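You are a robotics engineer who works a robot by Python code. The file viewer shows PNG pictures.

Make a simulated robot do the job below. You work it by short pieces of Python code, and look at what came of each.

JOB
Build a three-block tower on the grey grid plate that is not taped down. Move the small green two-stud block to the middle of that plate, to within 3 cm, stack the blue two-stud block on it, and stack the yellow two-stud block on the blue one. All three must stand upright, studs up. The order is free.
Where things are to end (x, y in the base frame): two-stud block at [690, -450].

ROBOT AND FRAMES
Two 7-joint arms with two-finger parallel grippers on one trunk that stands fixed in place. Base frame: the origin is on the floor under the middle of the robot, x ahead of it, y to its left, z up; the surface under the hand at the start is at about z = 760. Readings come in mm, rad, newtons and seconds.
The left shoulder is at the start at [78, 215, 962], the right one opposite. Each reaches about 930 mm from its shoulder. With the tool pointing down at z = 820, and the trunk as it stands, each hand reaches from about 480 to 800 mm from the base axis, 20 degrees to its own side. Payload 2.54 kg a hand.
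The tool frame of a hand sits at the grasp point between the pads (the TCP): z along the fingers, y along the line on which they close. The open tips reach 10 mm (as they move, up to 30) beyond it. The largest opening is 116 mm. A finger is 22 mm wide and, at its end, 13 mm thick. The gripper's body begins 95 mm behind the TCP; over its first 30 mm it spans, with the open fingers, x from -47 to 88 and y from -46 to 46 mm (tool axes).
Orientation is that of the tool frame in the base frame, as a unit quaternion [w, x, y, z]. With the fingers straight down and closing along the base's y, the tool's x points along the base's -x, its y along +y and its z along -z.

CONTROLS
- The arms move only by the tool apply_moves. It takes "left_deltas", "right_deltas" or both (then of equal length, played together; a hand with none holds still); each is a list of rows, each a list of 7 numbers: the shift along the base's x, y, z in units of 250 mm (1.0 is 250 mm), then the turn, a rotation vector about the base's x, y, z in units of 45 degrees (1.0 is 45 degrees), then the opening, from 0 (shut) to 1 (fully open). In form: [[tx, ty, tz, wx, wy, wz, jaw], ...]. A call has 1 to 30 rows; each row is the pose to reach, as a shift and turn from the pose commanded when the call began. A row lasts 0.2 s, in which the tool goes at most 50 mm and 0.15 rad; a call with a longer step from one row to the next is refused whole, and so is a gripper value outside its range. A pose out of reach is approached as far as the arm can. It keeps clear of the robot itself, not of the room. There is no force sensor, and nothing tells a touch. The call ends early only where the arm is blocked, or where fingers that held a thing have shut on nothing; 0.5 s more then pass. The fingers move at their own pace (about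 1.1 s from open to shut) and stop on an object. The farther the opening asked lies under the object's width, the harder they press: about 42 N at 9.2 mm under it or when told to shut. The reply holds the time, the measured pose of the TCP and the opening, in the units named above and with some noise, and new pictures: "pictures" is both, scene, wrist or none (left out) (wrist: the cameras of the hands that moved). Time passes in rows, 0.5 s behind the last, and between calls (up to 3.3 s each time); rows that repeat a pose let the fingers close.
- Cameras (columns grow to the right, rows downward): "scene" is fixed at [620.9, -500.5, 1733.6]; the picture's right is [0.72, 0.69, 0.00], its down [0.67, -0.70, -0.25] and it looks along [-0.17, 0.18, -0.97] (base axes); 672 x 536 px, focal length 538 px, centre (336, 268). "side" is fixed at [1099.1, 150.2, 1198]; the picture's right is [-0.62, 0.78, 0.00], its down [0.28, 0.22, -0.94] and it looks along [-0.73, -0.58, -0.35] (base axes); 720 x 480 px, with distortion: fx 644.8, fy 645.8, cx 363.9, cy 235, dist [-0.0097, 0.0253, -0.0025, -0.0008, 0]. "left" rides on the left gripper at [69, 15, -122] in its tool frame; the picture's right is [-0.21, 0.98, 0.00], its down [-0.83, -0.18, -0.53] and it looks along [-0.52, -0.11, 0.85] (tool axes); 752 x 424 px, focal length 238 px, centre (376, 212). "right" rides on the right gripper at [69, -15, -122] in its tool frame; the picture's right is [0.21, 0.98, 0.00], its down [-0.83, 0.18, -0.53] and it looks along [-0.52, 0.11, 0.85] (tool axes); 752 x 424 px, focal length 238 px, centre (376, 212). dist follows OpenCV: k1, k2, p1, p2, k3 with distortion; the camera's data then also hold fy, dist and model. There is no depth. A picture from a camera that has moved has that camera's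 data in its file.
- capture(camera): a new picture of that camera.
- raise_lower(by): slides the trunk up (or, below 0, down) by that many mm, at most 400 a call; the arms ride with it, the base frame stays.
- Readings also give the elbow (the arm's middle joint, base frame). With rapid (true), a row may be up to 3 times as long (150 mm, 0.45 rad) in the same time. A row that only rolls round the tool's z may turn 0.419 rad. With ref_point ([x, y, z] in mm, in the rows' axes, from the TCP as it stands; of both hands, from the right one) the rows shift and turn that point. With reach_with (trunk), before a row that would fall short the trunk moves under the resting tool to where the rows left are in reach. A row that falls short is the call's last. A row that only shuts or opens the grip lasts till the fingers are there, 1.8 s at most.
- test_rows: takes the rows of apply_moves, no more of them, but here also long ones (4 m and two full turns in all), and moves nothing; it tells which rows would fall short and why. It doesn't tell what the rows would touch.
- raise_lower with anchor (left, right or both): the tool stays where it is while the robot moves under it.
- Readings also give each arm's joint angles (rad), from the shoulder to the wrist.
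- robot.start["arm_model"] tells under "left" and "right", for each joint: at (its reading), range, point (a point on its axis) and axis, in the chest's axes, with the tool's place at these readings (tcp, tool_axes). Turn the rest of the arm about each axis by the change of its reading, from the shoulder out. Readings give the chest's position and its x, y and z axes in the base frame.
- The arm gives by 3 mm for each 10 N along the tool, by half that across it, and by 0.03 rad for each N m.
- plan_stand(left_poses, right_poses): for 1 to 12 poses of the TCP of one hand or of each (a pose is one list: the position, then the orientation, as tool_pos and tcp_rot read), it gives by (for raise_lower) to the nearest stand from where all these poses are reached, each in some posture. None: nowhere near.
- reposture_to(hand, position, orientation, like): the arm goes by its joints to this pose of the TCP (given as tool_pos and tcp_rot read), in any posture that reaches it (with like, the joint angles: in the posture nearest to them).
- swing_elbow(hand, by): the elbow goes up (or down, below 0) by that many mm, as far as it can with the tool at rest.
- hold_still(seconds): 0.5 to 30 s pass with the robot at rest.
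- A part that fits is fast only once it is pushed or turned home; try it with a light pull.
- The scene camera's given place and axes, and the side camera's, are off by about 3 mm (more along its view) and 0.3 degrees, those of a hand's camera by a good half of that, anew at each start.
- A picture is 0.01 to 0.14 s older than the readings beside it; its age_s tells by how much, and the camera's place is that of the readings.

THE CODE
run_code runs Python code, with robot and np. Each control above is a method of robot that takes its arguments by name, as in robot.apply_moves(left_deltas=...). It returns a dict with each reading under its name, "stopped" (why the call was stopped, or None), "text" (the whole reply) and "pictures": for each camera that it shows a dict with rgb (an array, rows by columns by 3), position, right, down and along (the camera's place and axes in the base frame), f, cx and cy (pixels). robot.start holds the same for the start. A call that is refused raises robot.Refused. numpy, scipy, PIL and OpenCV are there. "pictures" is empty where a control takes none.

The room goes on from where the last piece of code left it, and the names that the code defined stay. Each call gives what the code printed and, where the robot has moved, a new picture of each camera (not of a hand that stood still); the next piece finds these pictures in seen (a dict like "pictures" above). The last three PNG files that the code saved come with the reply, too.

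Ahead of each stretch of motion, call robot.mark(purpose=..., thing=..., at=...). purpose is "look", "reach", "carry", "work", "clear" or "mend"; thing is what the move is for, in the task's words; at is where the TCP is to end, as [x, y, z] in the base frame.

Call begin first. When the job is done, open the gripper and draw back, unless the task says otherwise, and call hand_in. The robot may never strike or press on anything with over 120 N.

Request:
begin()

```text
The code runs in /workdir/runs/start0.
time: 0.0
left_tool_pos: [401.1, -71.2, 1044.7]
left_tcp_rot: [0.0, 0.0, 1.0, 0.0]
left_width: 115.9
left_joint angles: [2.302, 0.166, -1.515, 1.485, -0.853, 1.78, -1.721]
left_elbow: [336.6, 253.0, 1195.4]
right_tool_pos: [304.6, -374.0, 1106.7]
right_tcp_rot: [0.002, -0.001, 1.0, 0.001]
right_width: 116.1
right_joint angles: [0.365, 2.33, 0.255, 1.763, -0.66, 1.962, -2.801]
right_elbow: [9.6, -463.5, 1198.8]
trunk travel left (down, up): [-199.0, 90.0]
chest position: [48.2, -0.1, 962.9]
chest axes: [[1.0, 0.0002, 0.0], [-0.0002, 1.0, 0.0], [0.0, 0.0, 1.0]]
at 0 s; pictures: scene, right, left, side
```

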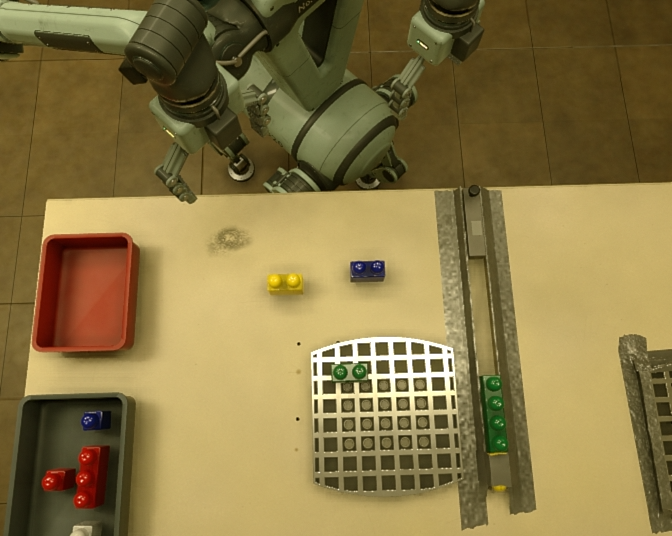

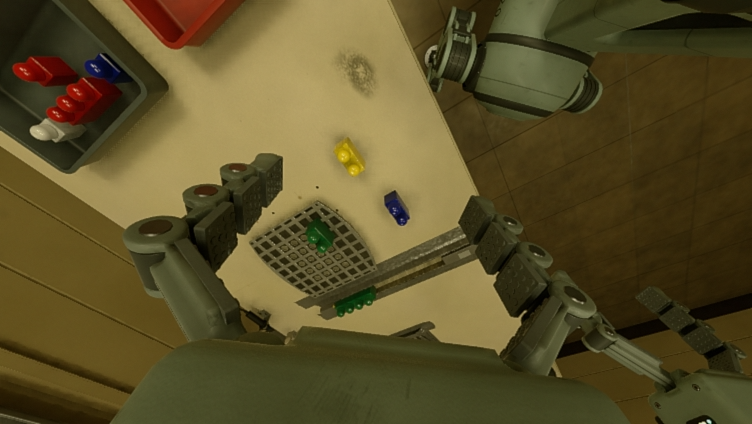

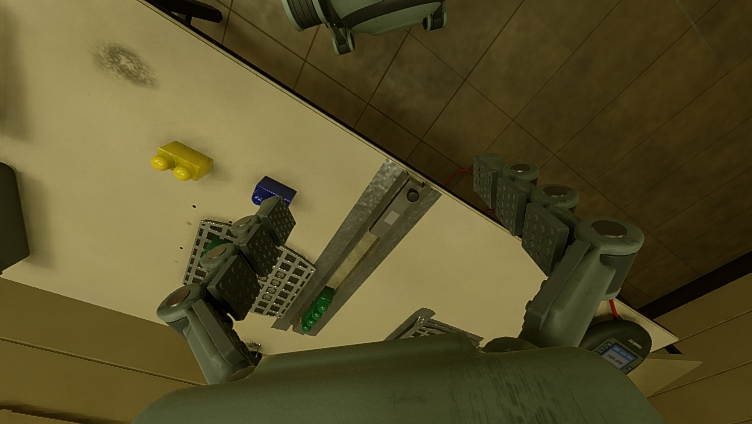

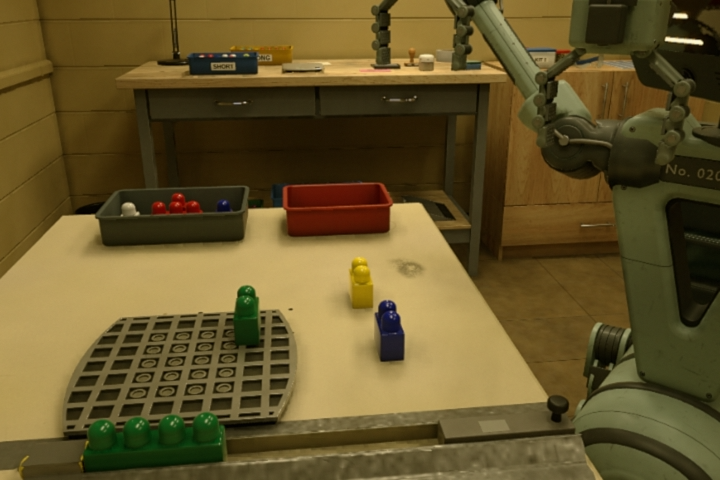

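```python
from PIL import Image
import cv2
S=robot.start
print(S.keys())
print(S['text'])
for k,p in S['pictures'].items():
    print(k,{a:(b if a!='rgb' else b.shape) for a,b in p.items()})
print(S['arm_model'])
def crop(p,box,sc,name):
    im=Image.fromarray(np.asarray(p['rgb']).astype(np.uint8)).crop(box)
    im=im.resize((im.width*sc,im.height*sc),Image.BICUBIC); im.save(name)
P0=S['pictures']
crop(P0['scene'],(250,240,480,510),4,'a.png')
crop(P0['side'],(50,240,430,450),3,'b.png')
crop(P0['right'],(230,120,430,320),5,'c.png')
```

```text
dict_keys(['stopped', 'text', 'time', 'left_tool_pos', 'left_tcp_rot', 'left_width', 'left_joint angles', 'left_elbow', 'right_tool_pos', 'right_tcp_rot', 'right_width', 'right_joint angles', 'right_elbow', 'trunk travel left (down, up)', 'chest position', 'chest axes', 'pictures', 'arm_model'])
time: 0.0
left_tool_pos: [401.1, -71.2, 1044.7]
left_tcp_rot: [0.0, 0.0, 1.0, 0.0]
left_width: 115.9
left_joint angles: [2.302, 0.166, -1.515, 1.485, -0.853, 1.78, -1.721]
left_elbow: [336.6, 253.0, 1195.4]
right_tool_pos: [304.6, -374.0, 1106.7]
right_tcp_rot: [0.002, -0.001, 1.0, 0.001]
right_width: 116.1
right_joint angles: [0.365, 2.33, 0.255, 1.763, -0.66, 1.962, -2.801]
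right_elbow: [9.6, -463.5, 1198.8]
trunk travel left (down, up): [-199.0, 90.0]
chest position: [48.2, -0.1, 962.9]
chest axes: [[1.0, 0.0002, 0.0], [-0.0002, 1.0, 0.0], [0.0, 0.0, 1.0]]
scene {'position': array([ 620.9, -500.5, 1733.6]), 'right': array([0.7229, 0.6909, 0.    ]), 'down': array([ 0.6687, -0.6997, -0.2514]), 'along': array([-0.1737,  0.1817, -0.9679]), 'f': 537.5, 'cx': 336.0, 'cy': 268.0, 'age_s': 0.139, 'rgb': (536, 672, 3)}
right {'position': array([ 234.6, -388.9, 1229.7]), 'right': array([-2.153e-01,  9.766e-01,  4.000e-04]), 'down': array([0.8243, 0.1816, 0.5362]), 'along': array([ 0.5236,  0.1159, -0.844 ]), 'f': 237.7, 'cx': 376.0, 'cy': 212.0, 'age_s': 0.133, 'rgb': (424, 752, 3)}
left {'position': array([ 330.5,  -55. , 1167.1]), 'right': array([ 2.146e-01,  9.767e-01, -3.000e-04]), 'down': array([ 0.8252, -0.1811,  0.535 ]), 'along': array([ 0.5225, -0.115 , -0.8448]), 'f': 237.7, 'cx': 376.0, 'cy': 212.0, 'age_s': 0.141, 'rgb': (424, 752, 3)}
side {'position': array([1099.1,  150.2, 1198. ]), 'right': array([-0.6216,  0.7833,  0.    ]), 'down': array([ 0.2754,  0.2186, -0.9362]), 'along': array([-0.7333, -0.5819, -0.3516]), 'f': 644.8, 'cx': 363.9, 'cy': 235.0, 'fy': 645.8, 'dist': array([-0.0097,  0.0253, -0.0025, -0.0008,  0.    ]), 'model': 'radial', 'age_s': 0.136, 'rgb': (480, 720, 3)}
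{'left': {'at': [2.30209, 0.16563, -1.51442, 1.4851, -0.85312, 1.77989, -1.72159], 'range': [[-1.15192, 2.96706], [-0.40143, 2.56563], [-2.56563, 2.56563], [0.03491, 2.51327], [-2.86234, 2.86234], [-2.00713, 2.00713], [-3.00197, 3.00197]], 'point': [[30.0, 150.6, 0.0], [30.0, 215.0, 0.0], [107.1, 232.3, 69.2], [288.7, 253.0, 233.6], [319.2, 152.8, 269.0], [353.3, -70.8, 317.1], [353.3, -70.8, 262.1]], 'axis': [[0.0, -1.0, 0.0], [-0.6678, 0.0, 0.7443], [-0.7342, -0.1649, -0.6587], [0.6737, -0.0556, -0.7369], [-0.1474, 0.967, -0.2078], [0.9886, 0.1507, 0.0], [0.0, 0.0002, 1.0]], 'slides': [False, False, False, False, False, False, False], 'tcp': [353.3, -70.9, 82.1], 'tool_axes': [[-1.0, -0.0004, 0.0], [-0.0004, 1.0, -0.0002], [0.0, -0.0002, -1.0]]}, 'right': {'at': [0.36442, 2.32949, 0.25552, 1.76296, -0.65973, 1.96192, -2.8009], 'range': [[-1.15192, 2.96706], [-0.40143, 2.56563], [-2.56563, 2.56563], [0.03491, 2.51327], [-2.86234, 2.86234], [-2.00713, 2.00713], [-3.00197, 3.00197]], 'point': [[30.0, -150.6, 0.0], [30.0, -215.0, 0.0], [4.3, -291.2, 67.5], [-39.0, -465.5, 235.3], [54.0, -445.4, 291.7], [255.1, -373.9, 380.4], [255.3, -373.9, 325.4]], 'axis': [[0.0, -1.0, 0.0], [-0.9343, 0.0, -0.3564], [-0.2452, -0.7257, 0.6429], [-0.4864, 0.6657, 0.5659], [0.87, 0.3093, 0.3839], [-0.335, 0.9422, 0.0001], [0.0027, 0.001, -1.0]], 'slides': [False, False, False, False, False, False, False], 'tcp': [255.8, -373.7, 145.4], 'tool_axes': [[-1.0, -0.0009, -0.0027], [-0.0009, 1.0, 0.001], [0.0027, 0.001, -1.0]]}}
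at 0 s; pictures: a.png, b.png, c.png
```

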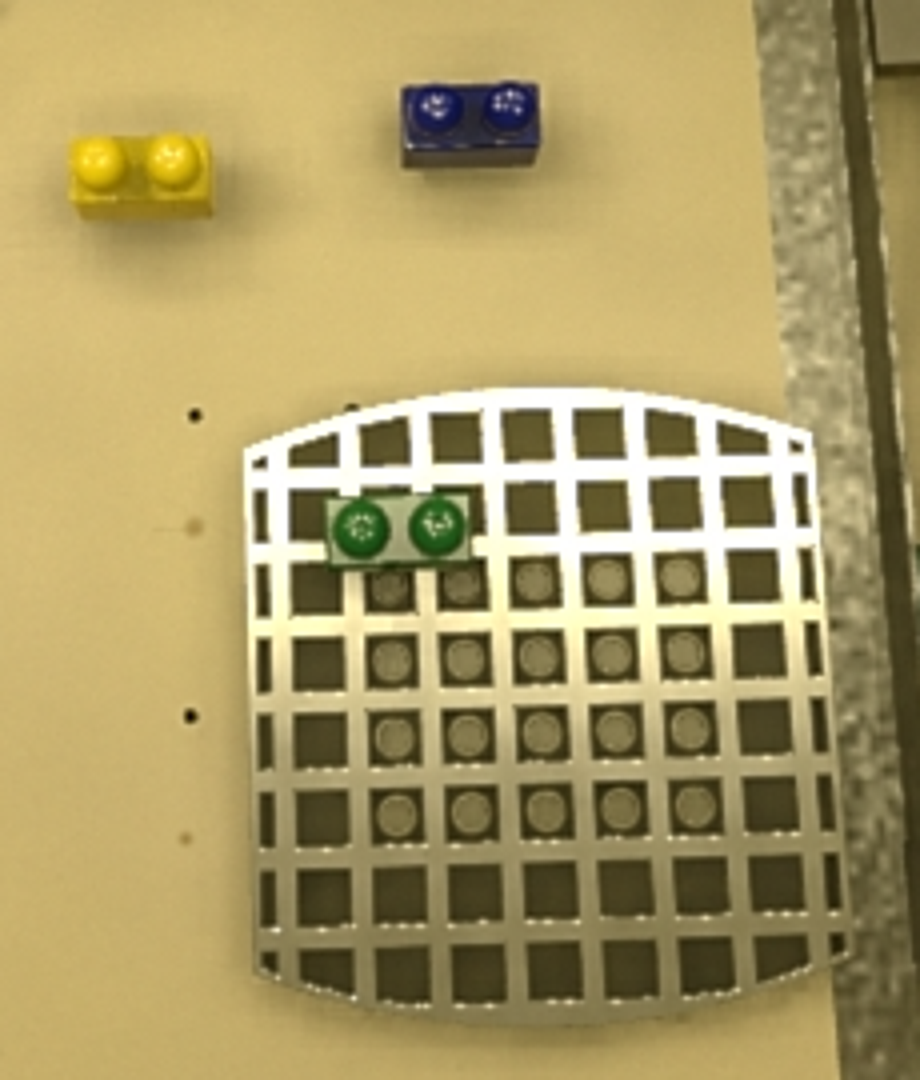

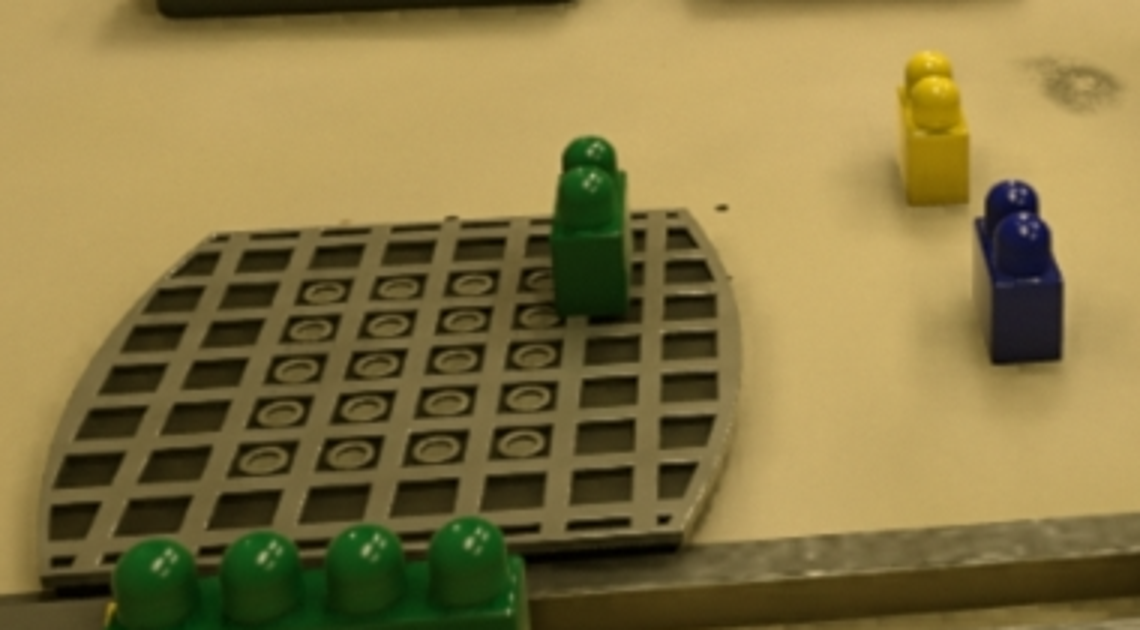

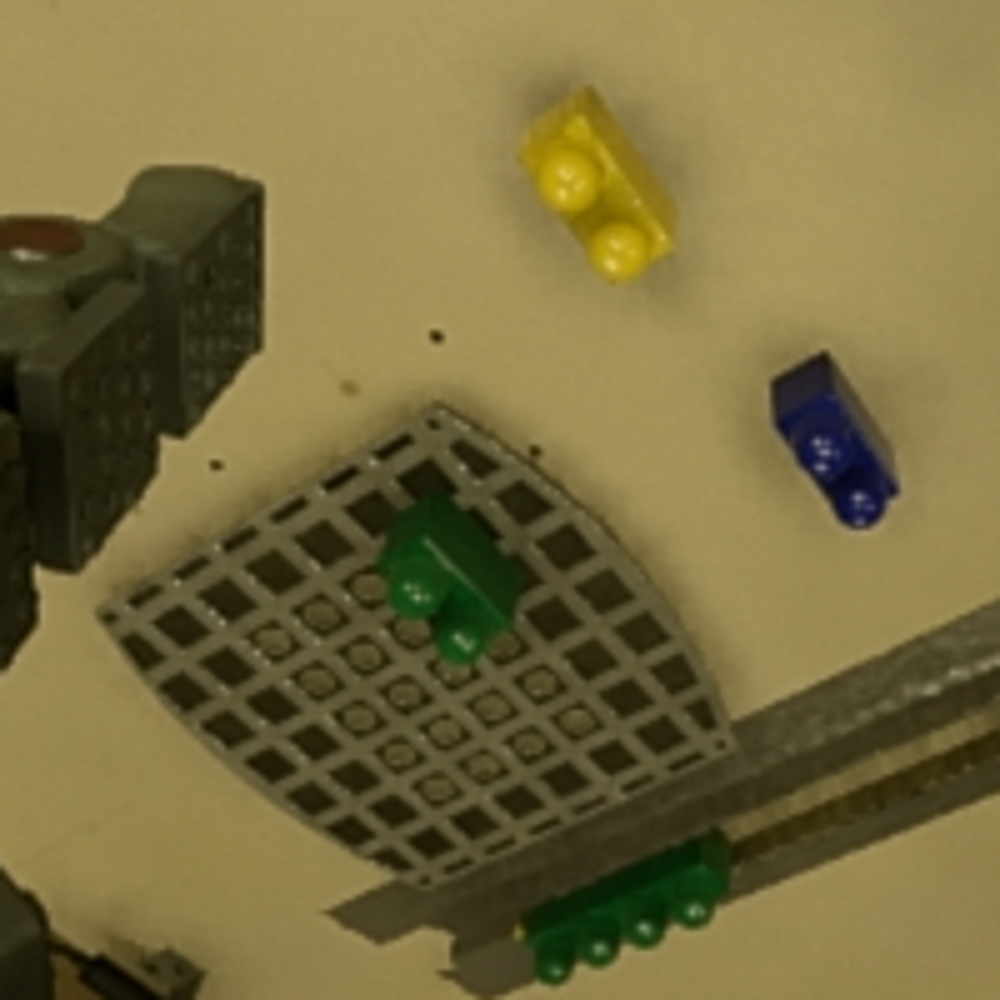

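```python
def avg(cam,n=6):
    ims=[]
    for i in range(n):
        r=robot.capture(camera=cam); p=r['pictures'][cam]; ims.append(np.asarray(p['rgb']).astype(float))
    p=dict(p); p['rgb']=np.mean(ims,0); return p
def ray(p,u,v):
    fy=p.get('fy',p['f'])
    if 'dist' in p:
        K=np.array([[p['f'],0,p['cx']],[0,fy,p['cy']],[0,0,1]])
        x,y=cv2.undistortPoints(np.array([[[u,v]]],float),K,np.array(p['dist']))[0,0]
    else: x,y=(u-p['cx'])/p['f'],(v-p['cy'])/fy
    d=x*p['right']+y*p['down']+p['along']; return np.array(p['position']),d/np.linalg.norm(d)
def proj(p,X):
    X=np.atleast_2d(np.array(X,float))-p['position']
    z=X@p['along']; x=X@p['right']/z; y=X@p['down']/z
    if 'dist' in p:
        k1,k2,p1,p2,k3=p['dist']; r2=x*x+y*y; g=1+k1*r2+k2*r2**2+k3*r2**3
        x,y=x*g+2*p1*x*y+p2*(r2+2*x*x), y*g+p1*(r2+2*y*y)+2*p2*x*y
    return np.stack([p['cx']+p['f']*x,p['cy']+p.get('fy',p['f'])*y],1)
def onz(p,u,v,z):
    o,d=ray(p,u,v); return o+d*(z-o[2])/d[2]
def tri(obs):
    A=np.zeros((3,3));b=np.zeros(3);R=[]
    for p,u,v in obs:
        o,d=ray(p,u,v);M=np.eye(3)-np.outer(d,d);A+=M;b+=M@o;R.append((M,o))
    X=np.linalg.solve(A,b); return X,[round(float(np.linalg.norm(M@(X-o))),1) for M,o in R]
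np.set_printoptions(precision=2,suppress=True)
A={c:avg(c) for c in ['scene','side','right','left']}
def crop(p,box,sc,name=None,gamma=1.0):
    a=np.clip(np.asarray(p['rgb'],float),0,255); a=255*(a/255)**gamma
    im=Image.fromarray(a.astype(np.uint8)).crop(box)
    im=im.resize((im.width*sc,im.height*sc),Image.BICUBIC)
    if name: im.save(name)
    return im
crop(A['scene'],(260,250,400,390),8,'a.png',0.8)
crop(A['side'],(220,245,420,375),7,'b.png',0.6)
crop(A['left'],(140,130,330,330),6,'c.png',0.7)
```

```text
at 0 s; pictures: a.png, b.png, c.png
```

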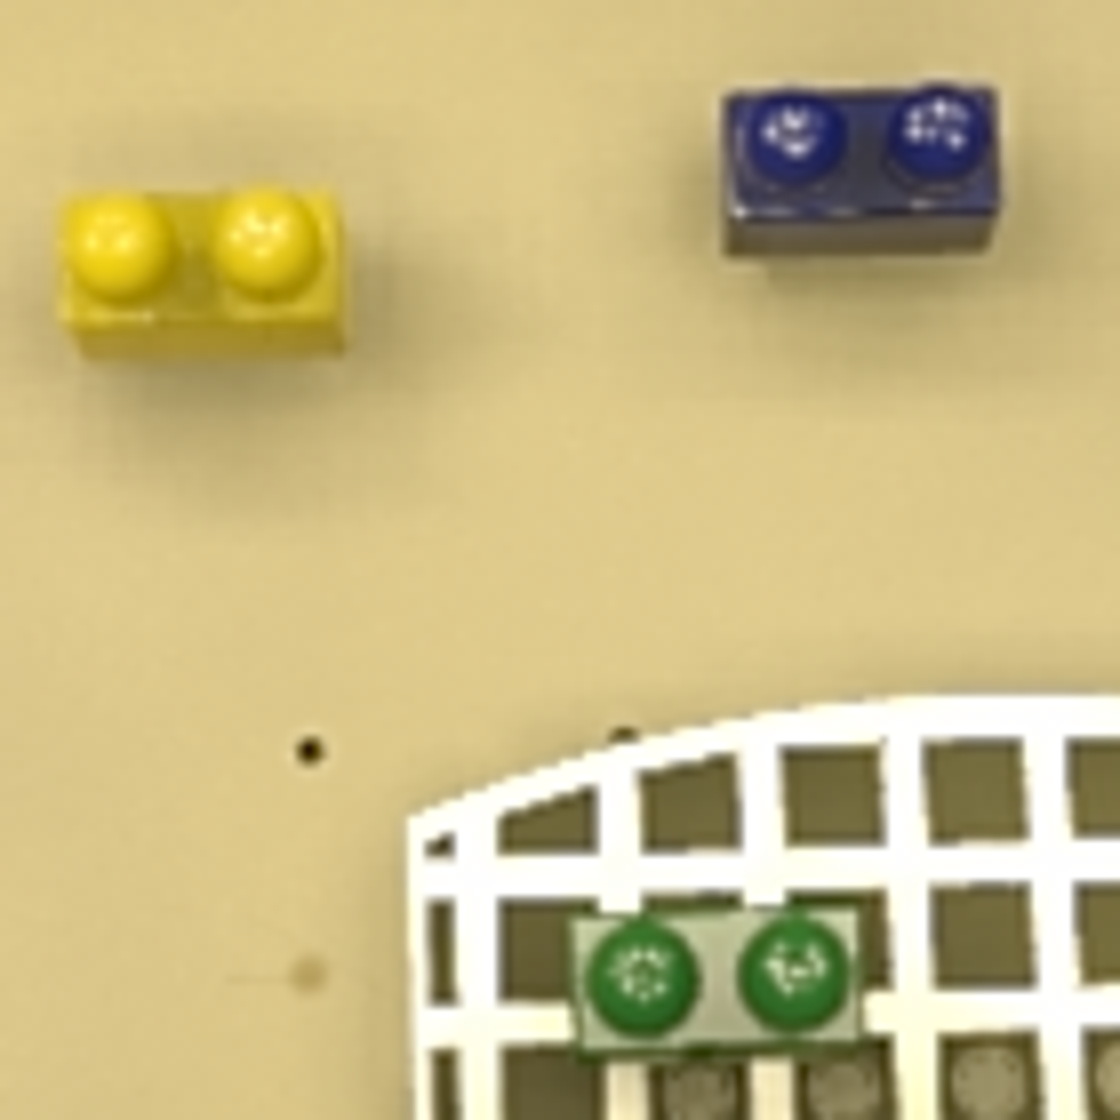

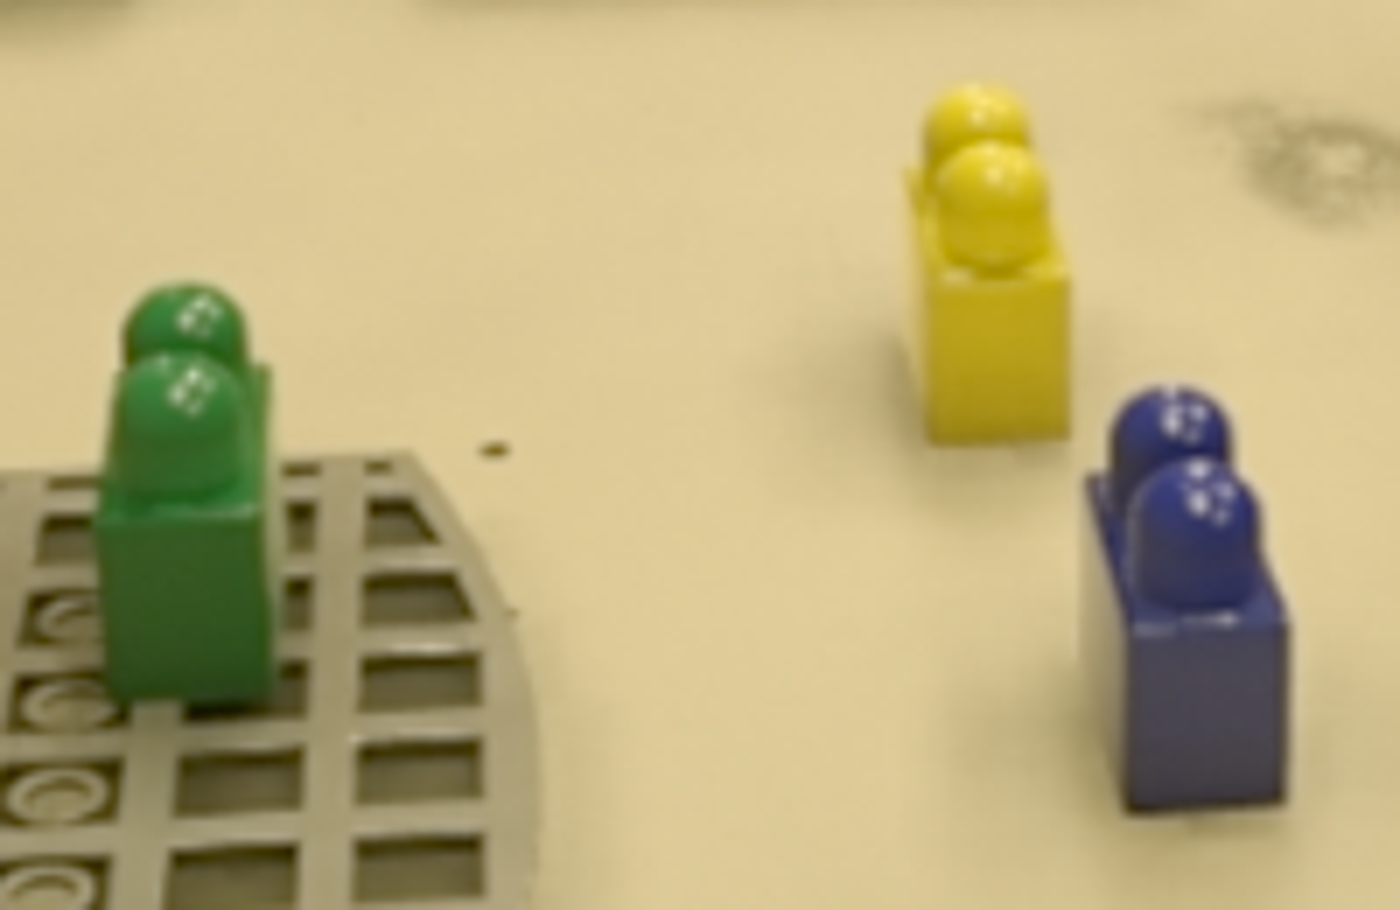

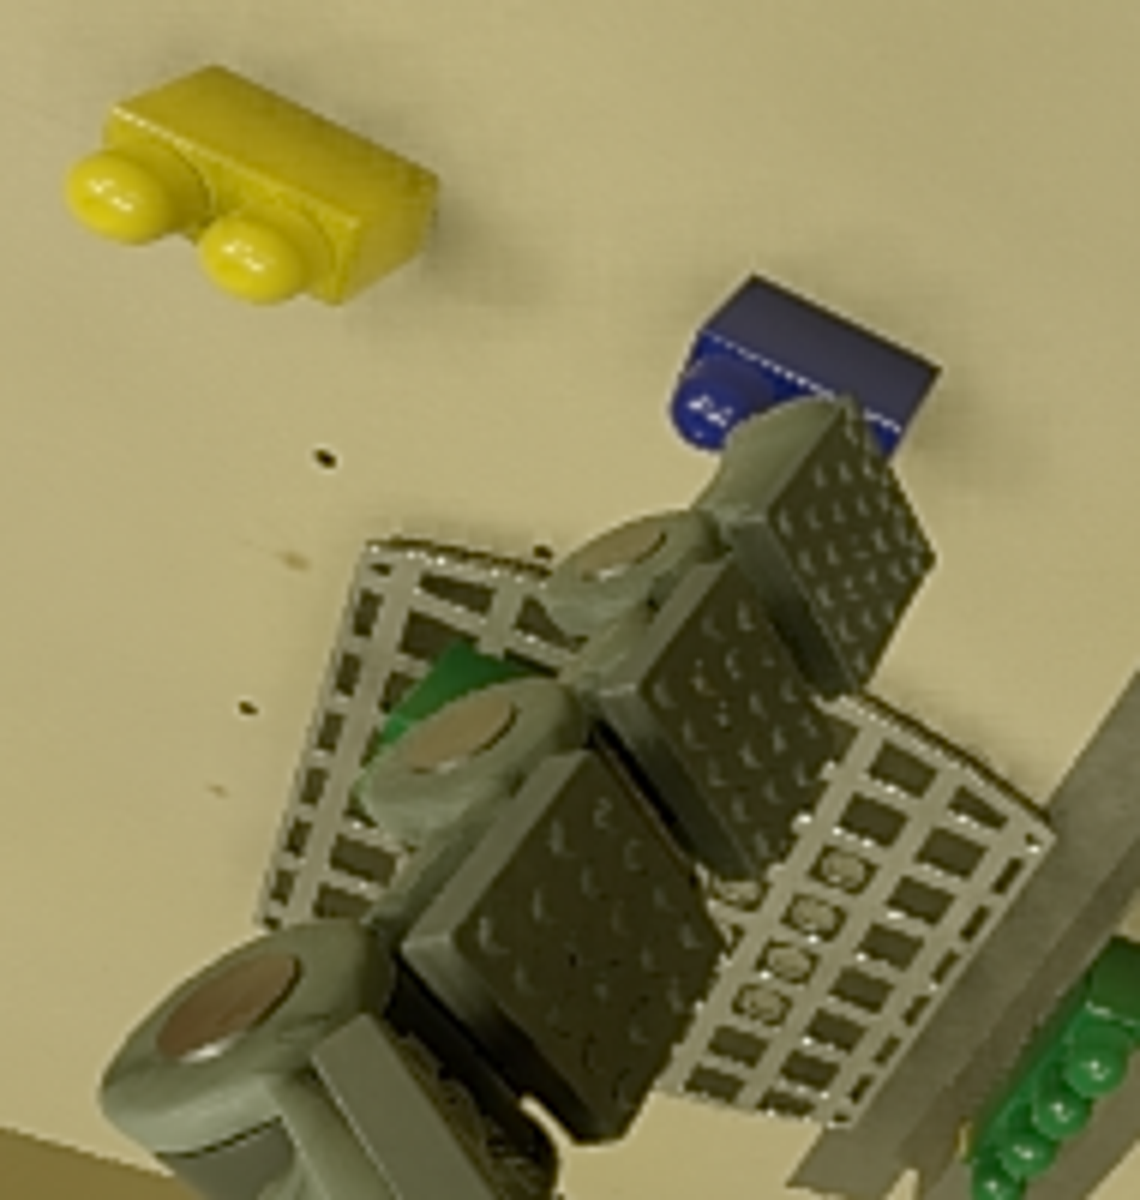

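```python
sc_=lambda X,Y:(A['scene'],260+X/8,250+Y/8)
sd_=lambda X,Y:(A['side'],220+X/7,245+Y/7)
lf_=lambda X,Y:(A['left'],140+X/6,130+Y/6)
rt_=lambda X,Y:(A['right'],230+X/5,120+Y/5)
s4=lambda X,Y:(A['scene'],250+X/4,240+Y/4)
d3=lambda X,Y:(A['side'],50+X/3,240+Y/3)
pts={
'dot':[sc_(310,750),sd_(494,450),lf_(324,458),rt_(436,336)],
'dot2':[s4(190,716),d3(452,217),lf_(247,708),rt_(216,464)],
'Ys1':[sc_(121,247),sd_(977,137),lf_(116,196),rt_(568,181)],
'Ys2':[sc_(267,240),sd_(993,197),lf_(252,259),rt_(620,252)],
'Bs1':[sc_(796,135),sd_(1171,445),rt_(822,455)],
'Bs2':[sc_(940,132),sd_(1197,522),rt_(860,504)],
'Gs1':[sc_(642,979),sd_(185,343),rt_(413,589)],
'Gs2':[sc_(795,974),sd_(181,416),rt_(459,638)],
'Btop near-left':[sc_(1000,208),sd_(1126,628)],
'Btop near-right':[sc_(998,87),sd_(1290,618),lf_(903,428)],
'Bbot near-left':[sc_(992,250),sd_(1125,812)],
'Bbot near-right':[sd_(1287,804),lf_(941,370),rt_(900,490)],
'Ytop nl':[sc_(343,316),sd_(930,280),lf_(338,304)],
'Ytop nr':[sc_(340,190),sd_(1071,275),lf_(357,224)],
'Ybot nr':[sd_(1068,438),lf_(438,180)],
'Gtop nl':[sc_(863,1043),sd_(97,516)],
'Gtop nr':[sc_(860,906),sd_(262,510)],
'plate c1':[sc_(407,818),sd_(410,452),lf_(365,545),rt_(434,405)],
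'plate c2':[s4(811,433),d3(688,535),lf_(1055,835),rt_(737,748)],
'plate c3':[s4(853,955),d3(42,580),rt_(425,888)],
'plate c4':[s4(254,973),d3(212,232),rt_(96,612)],
}
for k,o in pts.items(): print(k,*tri(o))
print('plate centre',onz(*s4(541,695),768))
for k,o in pts.items():
    if k.startswith('dot'): print([onz(*q,760) for q in o])
```

```text
dot [ 493.82 -466.54  756.65] [1.0, 2.5, 1.2, 1.9]
dot2 [ 584.49 -561.83  757.09] [1.3, 2.6, 0.6, 2.1]
Ys1 [ 391.31 -417.59  808.24] [2.0, 1.9, 2.5, 2.7]
Ys2 [ 414.31 -394.32  808.44] [1.3, 2.2, 2.0, 2.6]
Bs1 [ 484.55 -296.18  809.98] [0.9, 1.6, 1.9]
Bs2 [ 506.33 -273.8   809.63] [0.3, 1.9, 2.2]
Gs1 [ 586.19 -455.01  820.32] [0.7, 2.1, 2.0]
Gs2 [ 608.59 -432.06  821.22] [0.6, 1.3, 1.3]
Btop near-left [ 527.21 -275.37  797.17] [0.9, 0.9]
Btop near-right [ 506.46 -253.5   795.49] [0.7, 2.1, 2.3]
Bbot near-left [ 528.55 -274.72  759.87] [0.4, 0.4]
Bbot near-right [ 512.17 -247.47  765.69] [3.2, 9.4, 8.4]
Ytop nl [ 435.4  -394.72  795.11] [1.9, 2.8, 3.0]
Ytop nr [ 414.58 -374.22  795.06] [1.8, 2.1, 2.4]
Ybot nr [ 414.17 -375.15  756.76] [1.8, 1.8]
Gtop nl [ 629.78 -431.99  810.49] [1.0, 1.0]
Gtop nr [ 609.5  -411.18  810.1 ] [0.4, 0.4]
plate c1 [ 522.05 -462.47  768.67] [0.5, 2.5, 0.8, 1.9]
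plate c2 [ 701.11 -281.78  768.54] [0.7, 0.4, 1.0, 0.2]
plate c3 [ 856.96 -437.81  768.09] [1.8, 2.1, 0.9]
plate c4 [ 678.51 -616.61  769.83] [1.2, 2.8, 2.1]
plate centre [ 689.74 -448.99  768.  ]
[array([ 495.18, -466.33,  760.  ]), array([ 497.65, -465.53,  760.  ]), array([ 491.24, -462.66,  760.  ]), array([ 490.76, -464.38,  760.  ])]
[array([ 585.63, -560.83,  760.  ]), array([ 586.7 , -561.64,  760.  ]), array([ 581.94, -557.79,  760.  ]), array([ 580.02, -559.44,  760.  ])]
at 0 s; pictures: none, as the robot has not moved
```

```python
from scipy.spatial.transform import Rotation as Rot
R0=np.diag([-1.,1,-1])
def Ryaw(deg): return Rot.from_euler('z',deg,degrees=True).as_matrix()@R0
def quat(R): q=Rot.from_matrix(R).as_quat(); return [q[3],q[0],q[1],q[2]]
def Rq(q): return Rot.from_quat([q[1],q[2],q[3],q[0]]).as_matrix()
cmdP=np.array(S['right_tool_pos'],float); cmdR=Rq(S['right_tcp_rot'])
def row(P,R,w):
    return [*((np.array(P)-cmdP)/250),*(Rot.from_matrix(R@cmdR.T).as_rotvec()/(np.pi/4)),w/116.]
for yaw in (-135,-45,45):
    R=Ryaw(yaw)
    W=[[597,-443,900],[597,-443,808],[597,-443,830],[690,-450,830],[690,-450,808],[690,-450,880],[495,-285,880],[495,-285,796],[495,-285,890],[690,-450,890],[403,-406,900],[403,-406,796],[403,-406,930],[690,-450,930],[690,-450,965]]
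    print(yaw,robot.plan_stand(right_poses=[[*w,*quat(R)] for w in W[3:]])['text'])
    r=robot.test_rows(right_deltas=[[float(x) for x in row(w,R,70)] for w in W]); print(r['text'])
```

```text
-135 by: None
right hand would fall short: row 14, 15 (row 14: joint 1, 2 at its end (1 is at the shoulder); short by 7.0 mm and 0.0 rad; the last pose is in reach with the trunk moved by 50.0 mm; with reach_with the robot looks for a place from which the rows are in reach)
-45 by: None
right hand would fall short: row 14, 15 (row 14: joint 1, 2 at its end (1 is at the shoulder); short by 7.0 mm and 0.0 rad; the last pose is in reach with the trunk moved by 50.0 mm; with reach_with the robot looks for a place from which the rows are in reach)
45 by: None
right hand would fall short: row 1, 2, 3, 4, 5, 6, 7, 8, 9, 10, 11, 12, 13, 14, 15 (row 1: joint 6, 7 at its end (1 is at the shoulder); short by 200.0 mm and 0.419 rad; the last pose is in reach with the trunk moved by 50.0 mm; with reach_with the robot looks for a place from which the rows are in reach)
at 0 s; pictures: scene, side
```

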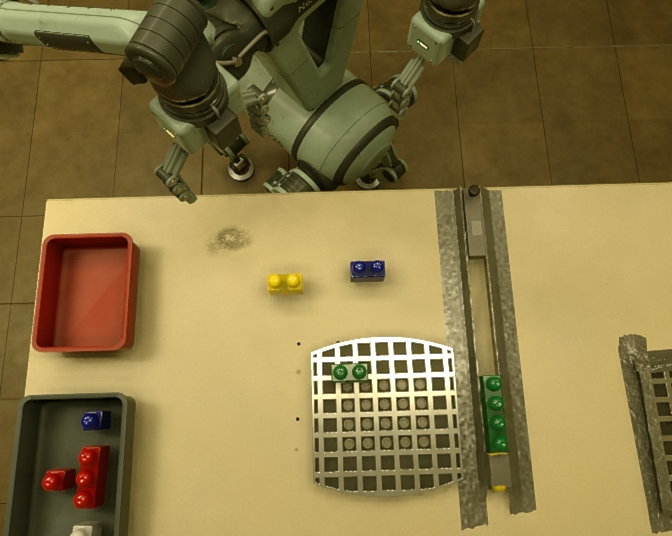

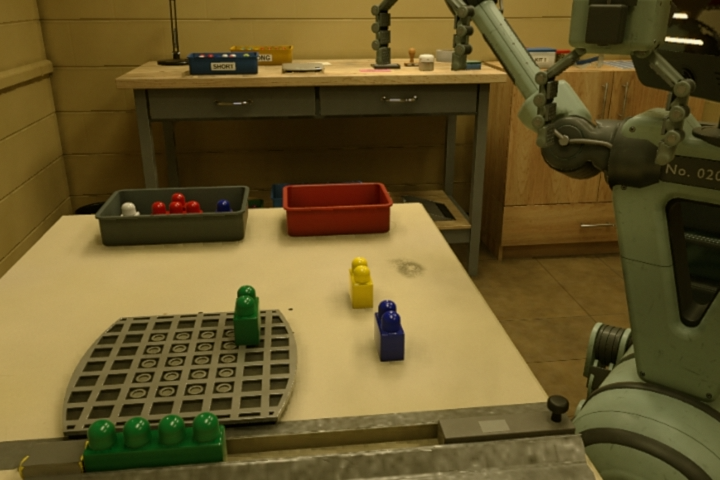

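```python
R=Ryaw(-135)
for w in [[690,-450,808],[690,-450,850],[690,-450,890],[690,-450,925],[690,-450,965],[680,-445,925],[597,-443,808],[495,-285,796],[403,-406,796],[403,-406,900]]:
    print(w,robot.plan_stand(right_poses=[[*w,*quat(R)]])['text'])
M=S['arm_model']['right']; pt=np.array(M['point'])
print(np.linalg.norm(pt[3]-pt[1]),np.linalg.norm(pt[5]-pt[3]))
for dz in (0,50,80):
  for z in (808,847,886,925,965):
    print(dz,z,np.linalg.norm(np.array([690,-450,z+235])-[78,-215,963+dz]).round())
```

```text
[690, -450, 808] by: None
[690, -450, 850] by: None
[690, -450, 890] by: None
[690, -450, 925] by: None
[690, -450, 965] by: None
[680, -445, 925] by: None
[597, -443, 808] by: 0.0
[495, -285, 796] by: 0.0
[403, -406, 796] by: 0.0
[403, -406, 900] by: 0.0
350.53864266297376 340.49872246456374
0 808 660.0
0 847 666.0
0 886 674.0
0 925 685.0
0 965 697.0
50 808 656.0
50 847 659.0
50 886 664.0
50 925 672.0
50 965 682.0
80 808 656.0
80 847 657.0
80 886 660.0
80 925 666.0
80 965 674.0
at 0 s; pictures: scene, side
```

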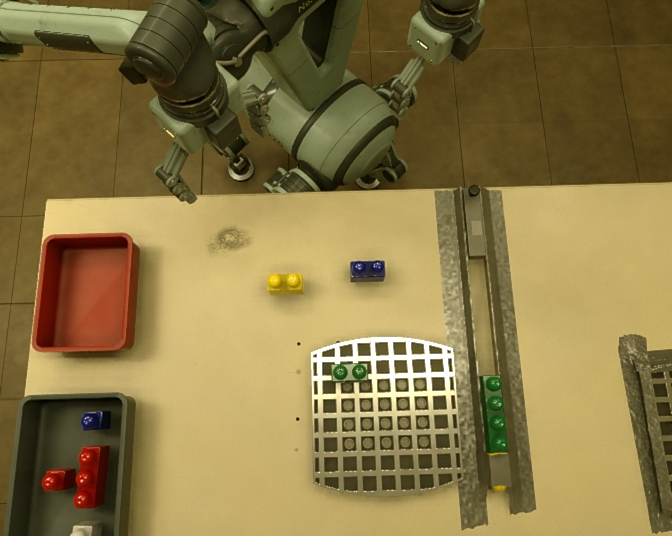

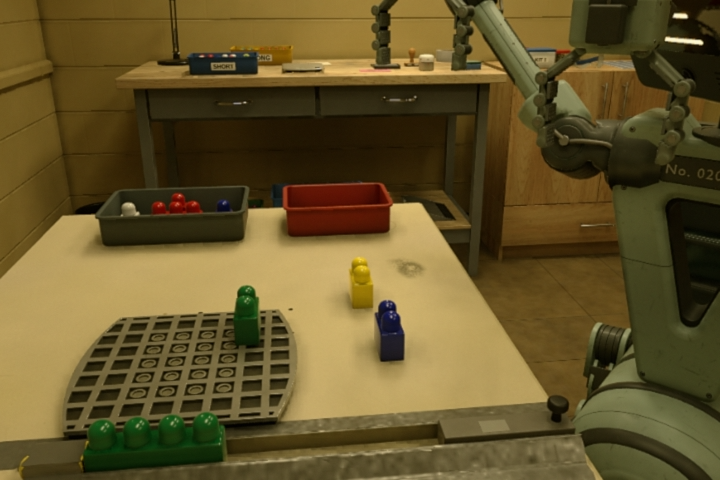

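```python
from scipy.spatial.transform import Slerp
def show(r):
    print(r['stopped'],'t',r['time'],'pos',r['right_tool_pos'],'rot err deg',np.degrees(Rot.from_matrix(Rq(r['right_tcp_rot'])@cmdR.T).as_rotvec()),'w',r['right_width'],'cmd',cmdP)
    print(' q',r['right_joint angles'],'elbow',r['right_elbow'],'chest',r['chest position'])
cmdW=116.
def curve(ctrl,n=400):
    # Bezier through control polygon
    from math import comb
    C=np.array(ctrl,float);k=len(C)-1;t=np.linspace(0,1,n)[:,None]
    return sum(comb(k,i)*t**i*(1-t)**(k-i)*C[i] for i in range(k+1))
def ease(n,a=0.25):
    t=(np.arange(n)+0.5)/n; v=np.minimum(1,np.minimum(t,1-t)/a); s=np.cumsum(v); return s/s[-1]
def plan(path,R,w,n,rs=(0,1),ws=(0,1)):
    path=np.array(path,float);L=np.r_[0,np.cumsum(np.linalg.norm(np.diff(path,axis=0),axis=1))]
    rv=Rot.from_matrix(R@cmdR.T).as_rotvec();rows=[]
    for s in ease(n):
        P=np.array([np.interp(s*L[-1],L,path[:,i]) for i in range(3)])
        sr=np.clip((s-rs[0])/(rs[1]-rs[0]),0,1); sw=np.clip((s-ws[0])/(ws[1]-ws[0]),0,1)
        rows.append([float(x) for x in row(P,Rot.from_rotvec(rv*sr).as_matrix()@cmdR,cmdW+(w-cmdW)*sw)])
    a=np.array([[0]*7]+rows); d=np.diff(a,axis=0)
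    print('rows',n,'max step',(np.linalg.norm(d[:,:3],axis=1).max()*250).round(1),(np.linalg.norm(d[:,3:6],axis=1).max()*np.pi/4).round(3))
    return rows
def go(rows,pictures='none'):
    global cmdP,cmdR,cmdW,last
    r=robot.apply_moves(right_deltas=rows,pictures=pictures)
    e=np.array(rows[-1]);cmdP=cmdP+e[:3]*250;cmdR=Rot.from_rotvec(e[3:6]*np.pi/4).as_matrix()@cmdR;cmdW=e[6]*116
    last=r;show(r)
    if r['stopped']: print(r['text'])
    return r
robot.mark(purpose='reach',thing='small green two-stud block',at=[597,-443,810])
r=robot.raise_lower(by=80,anchor='right'); print(r['text'])
cmdP=np.array(r['right_tool_pos'],float); cmdR=Rq(r['right_tcp_rot'])
H=np.array([597.4,-443.5,885])
rows=plan(curve([cmdP,H+[-30,8,130],H]),Ryaw(-134.5),66,23)
t=robot.test_rows(right_deltas=rows);print(t['text'])
```

```text
time: 1.9
left_tool_pos: [400.1, -71.2, 1124.9]
left_tcp_rot: [0.0, 0.0, 1.0, 0.0]
left_width: 115.9
left_joint angles: [2.304, 0.166, -1.515, 1.484, -0.852, 1.78, -1.723]
left_elbow: [335.8, 254.1, 1272.9]
right_tool_pos: [304.6, -374.3, 1106.2]
right_tcp_rot: [0.002, -0.001, 1.0, 0.001]
right_width: 116.1
right_joint angles: [0.463, 2.204, 0.126, 1.995, -0.756, 1.838, -2.716]
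right_elbow: [4.9, -495.0, 1234.2]
trunk travel left (down, up): [-279.0, 10.0]
chest position: [48.1, 0.3, 1041.7]
chest axes: [[1.0, 0.0, 0.0], [0.0, 1.0, 0.0], [0.0, 0.0, 1.0]]
rows 23 max step 22.5 0.136
every row is in reach
at 2 s; pictures: scene, left, side
```

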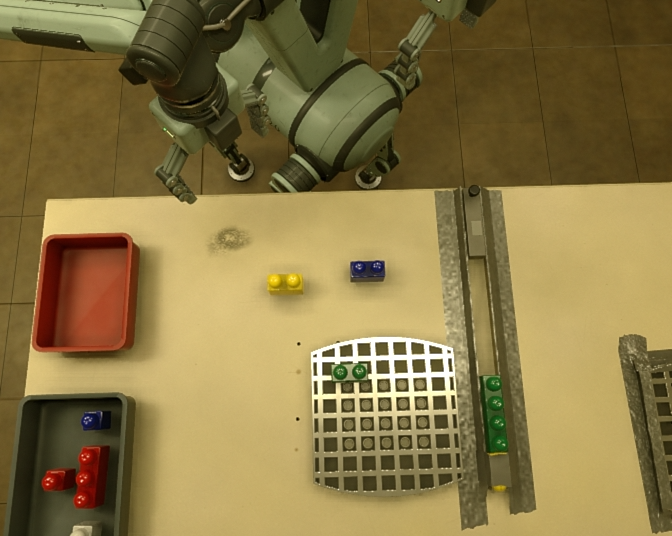

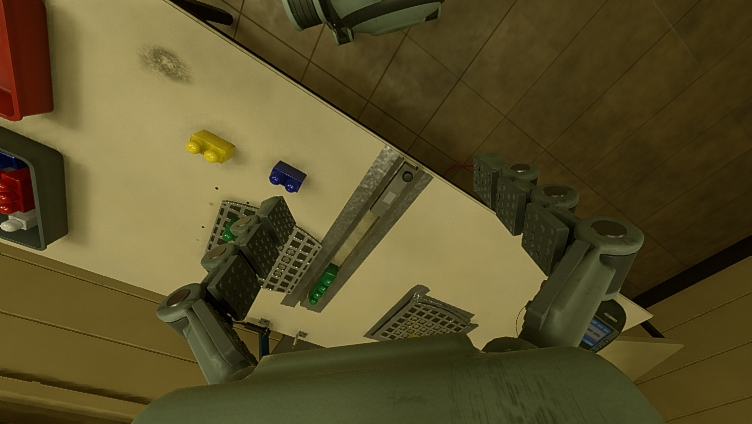

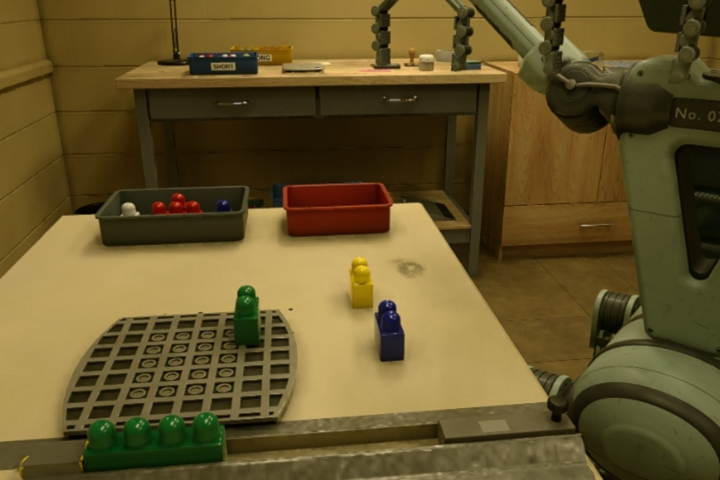

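```python
A['left2']=avg('left')
go(rows)
G1={c:avg(c) for c in ['right','side']}
crop(G1['right'],(250,100,520,340),4,'a.png',0.7)
crop(G1['side'],(170,170,330,370),5,'b.png',0.6)
```

```text
None t 6.9 pos [596.0, -444.4, 884.3] rot err deg [ 0.06  0.15 -0.32] w 66.7 cmd [ 597.4 -443.5  885. ]
 q [-0.77, 2.365, 0.386, 1.307, -0.871, 1.26, -0.709] elbow [271.2, -455.3, 1212.8] chest [48.3, -0.1, 1041.8]
at 7 s; pictures: scene, right, side, a.png, b.png
```

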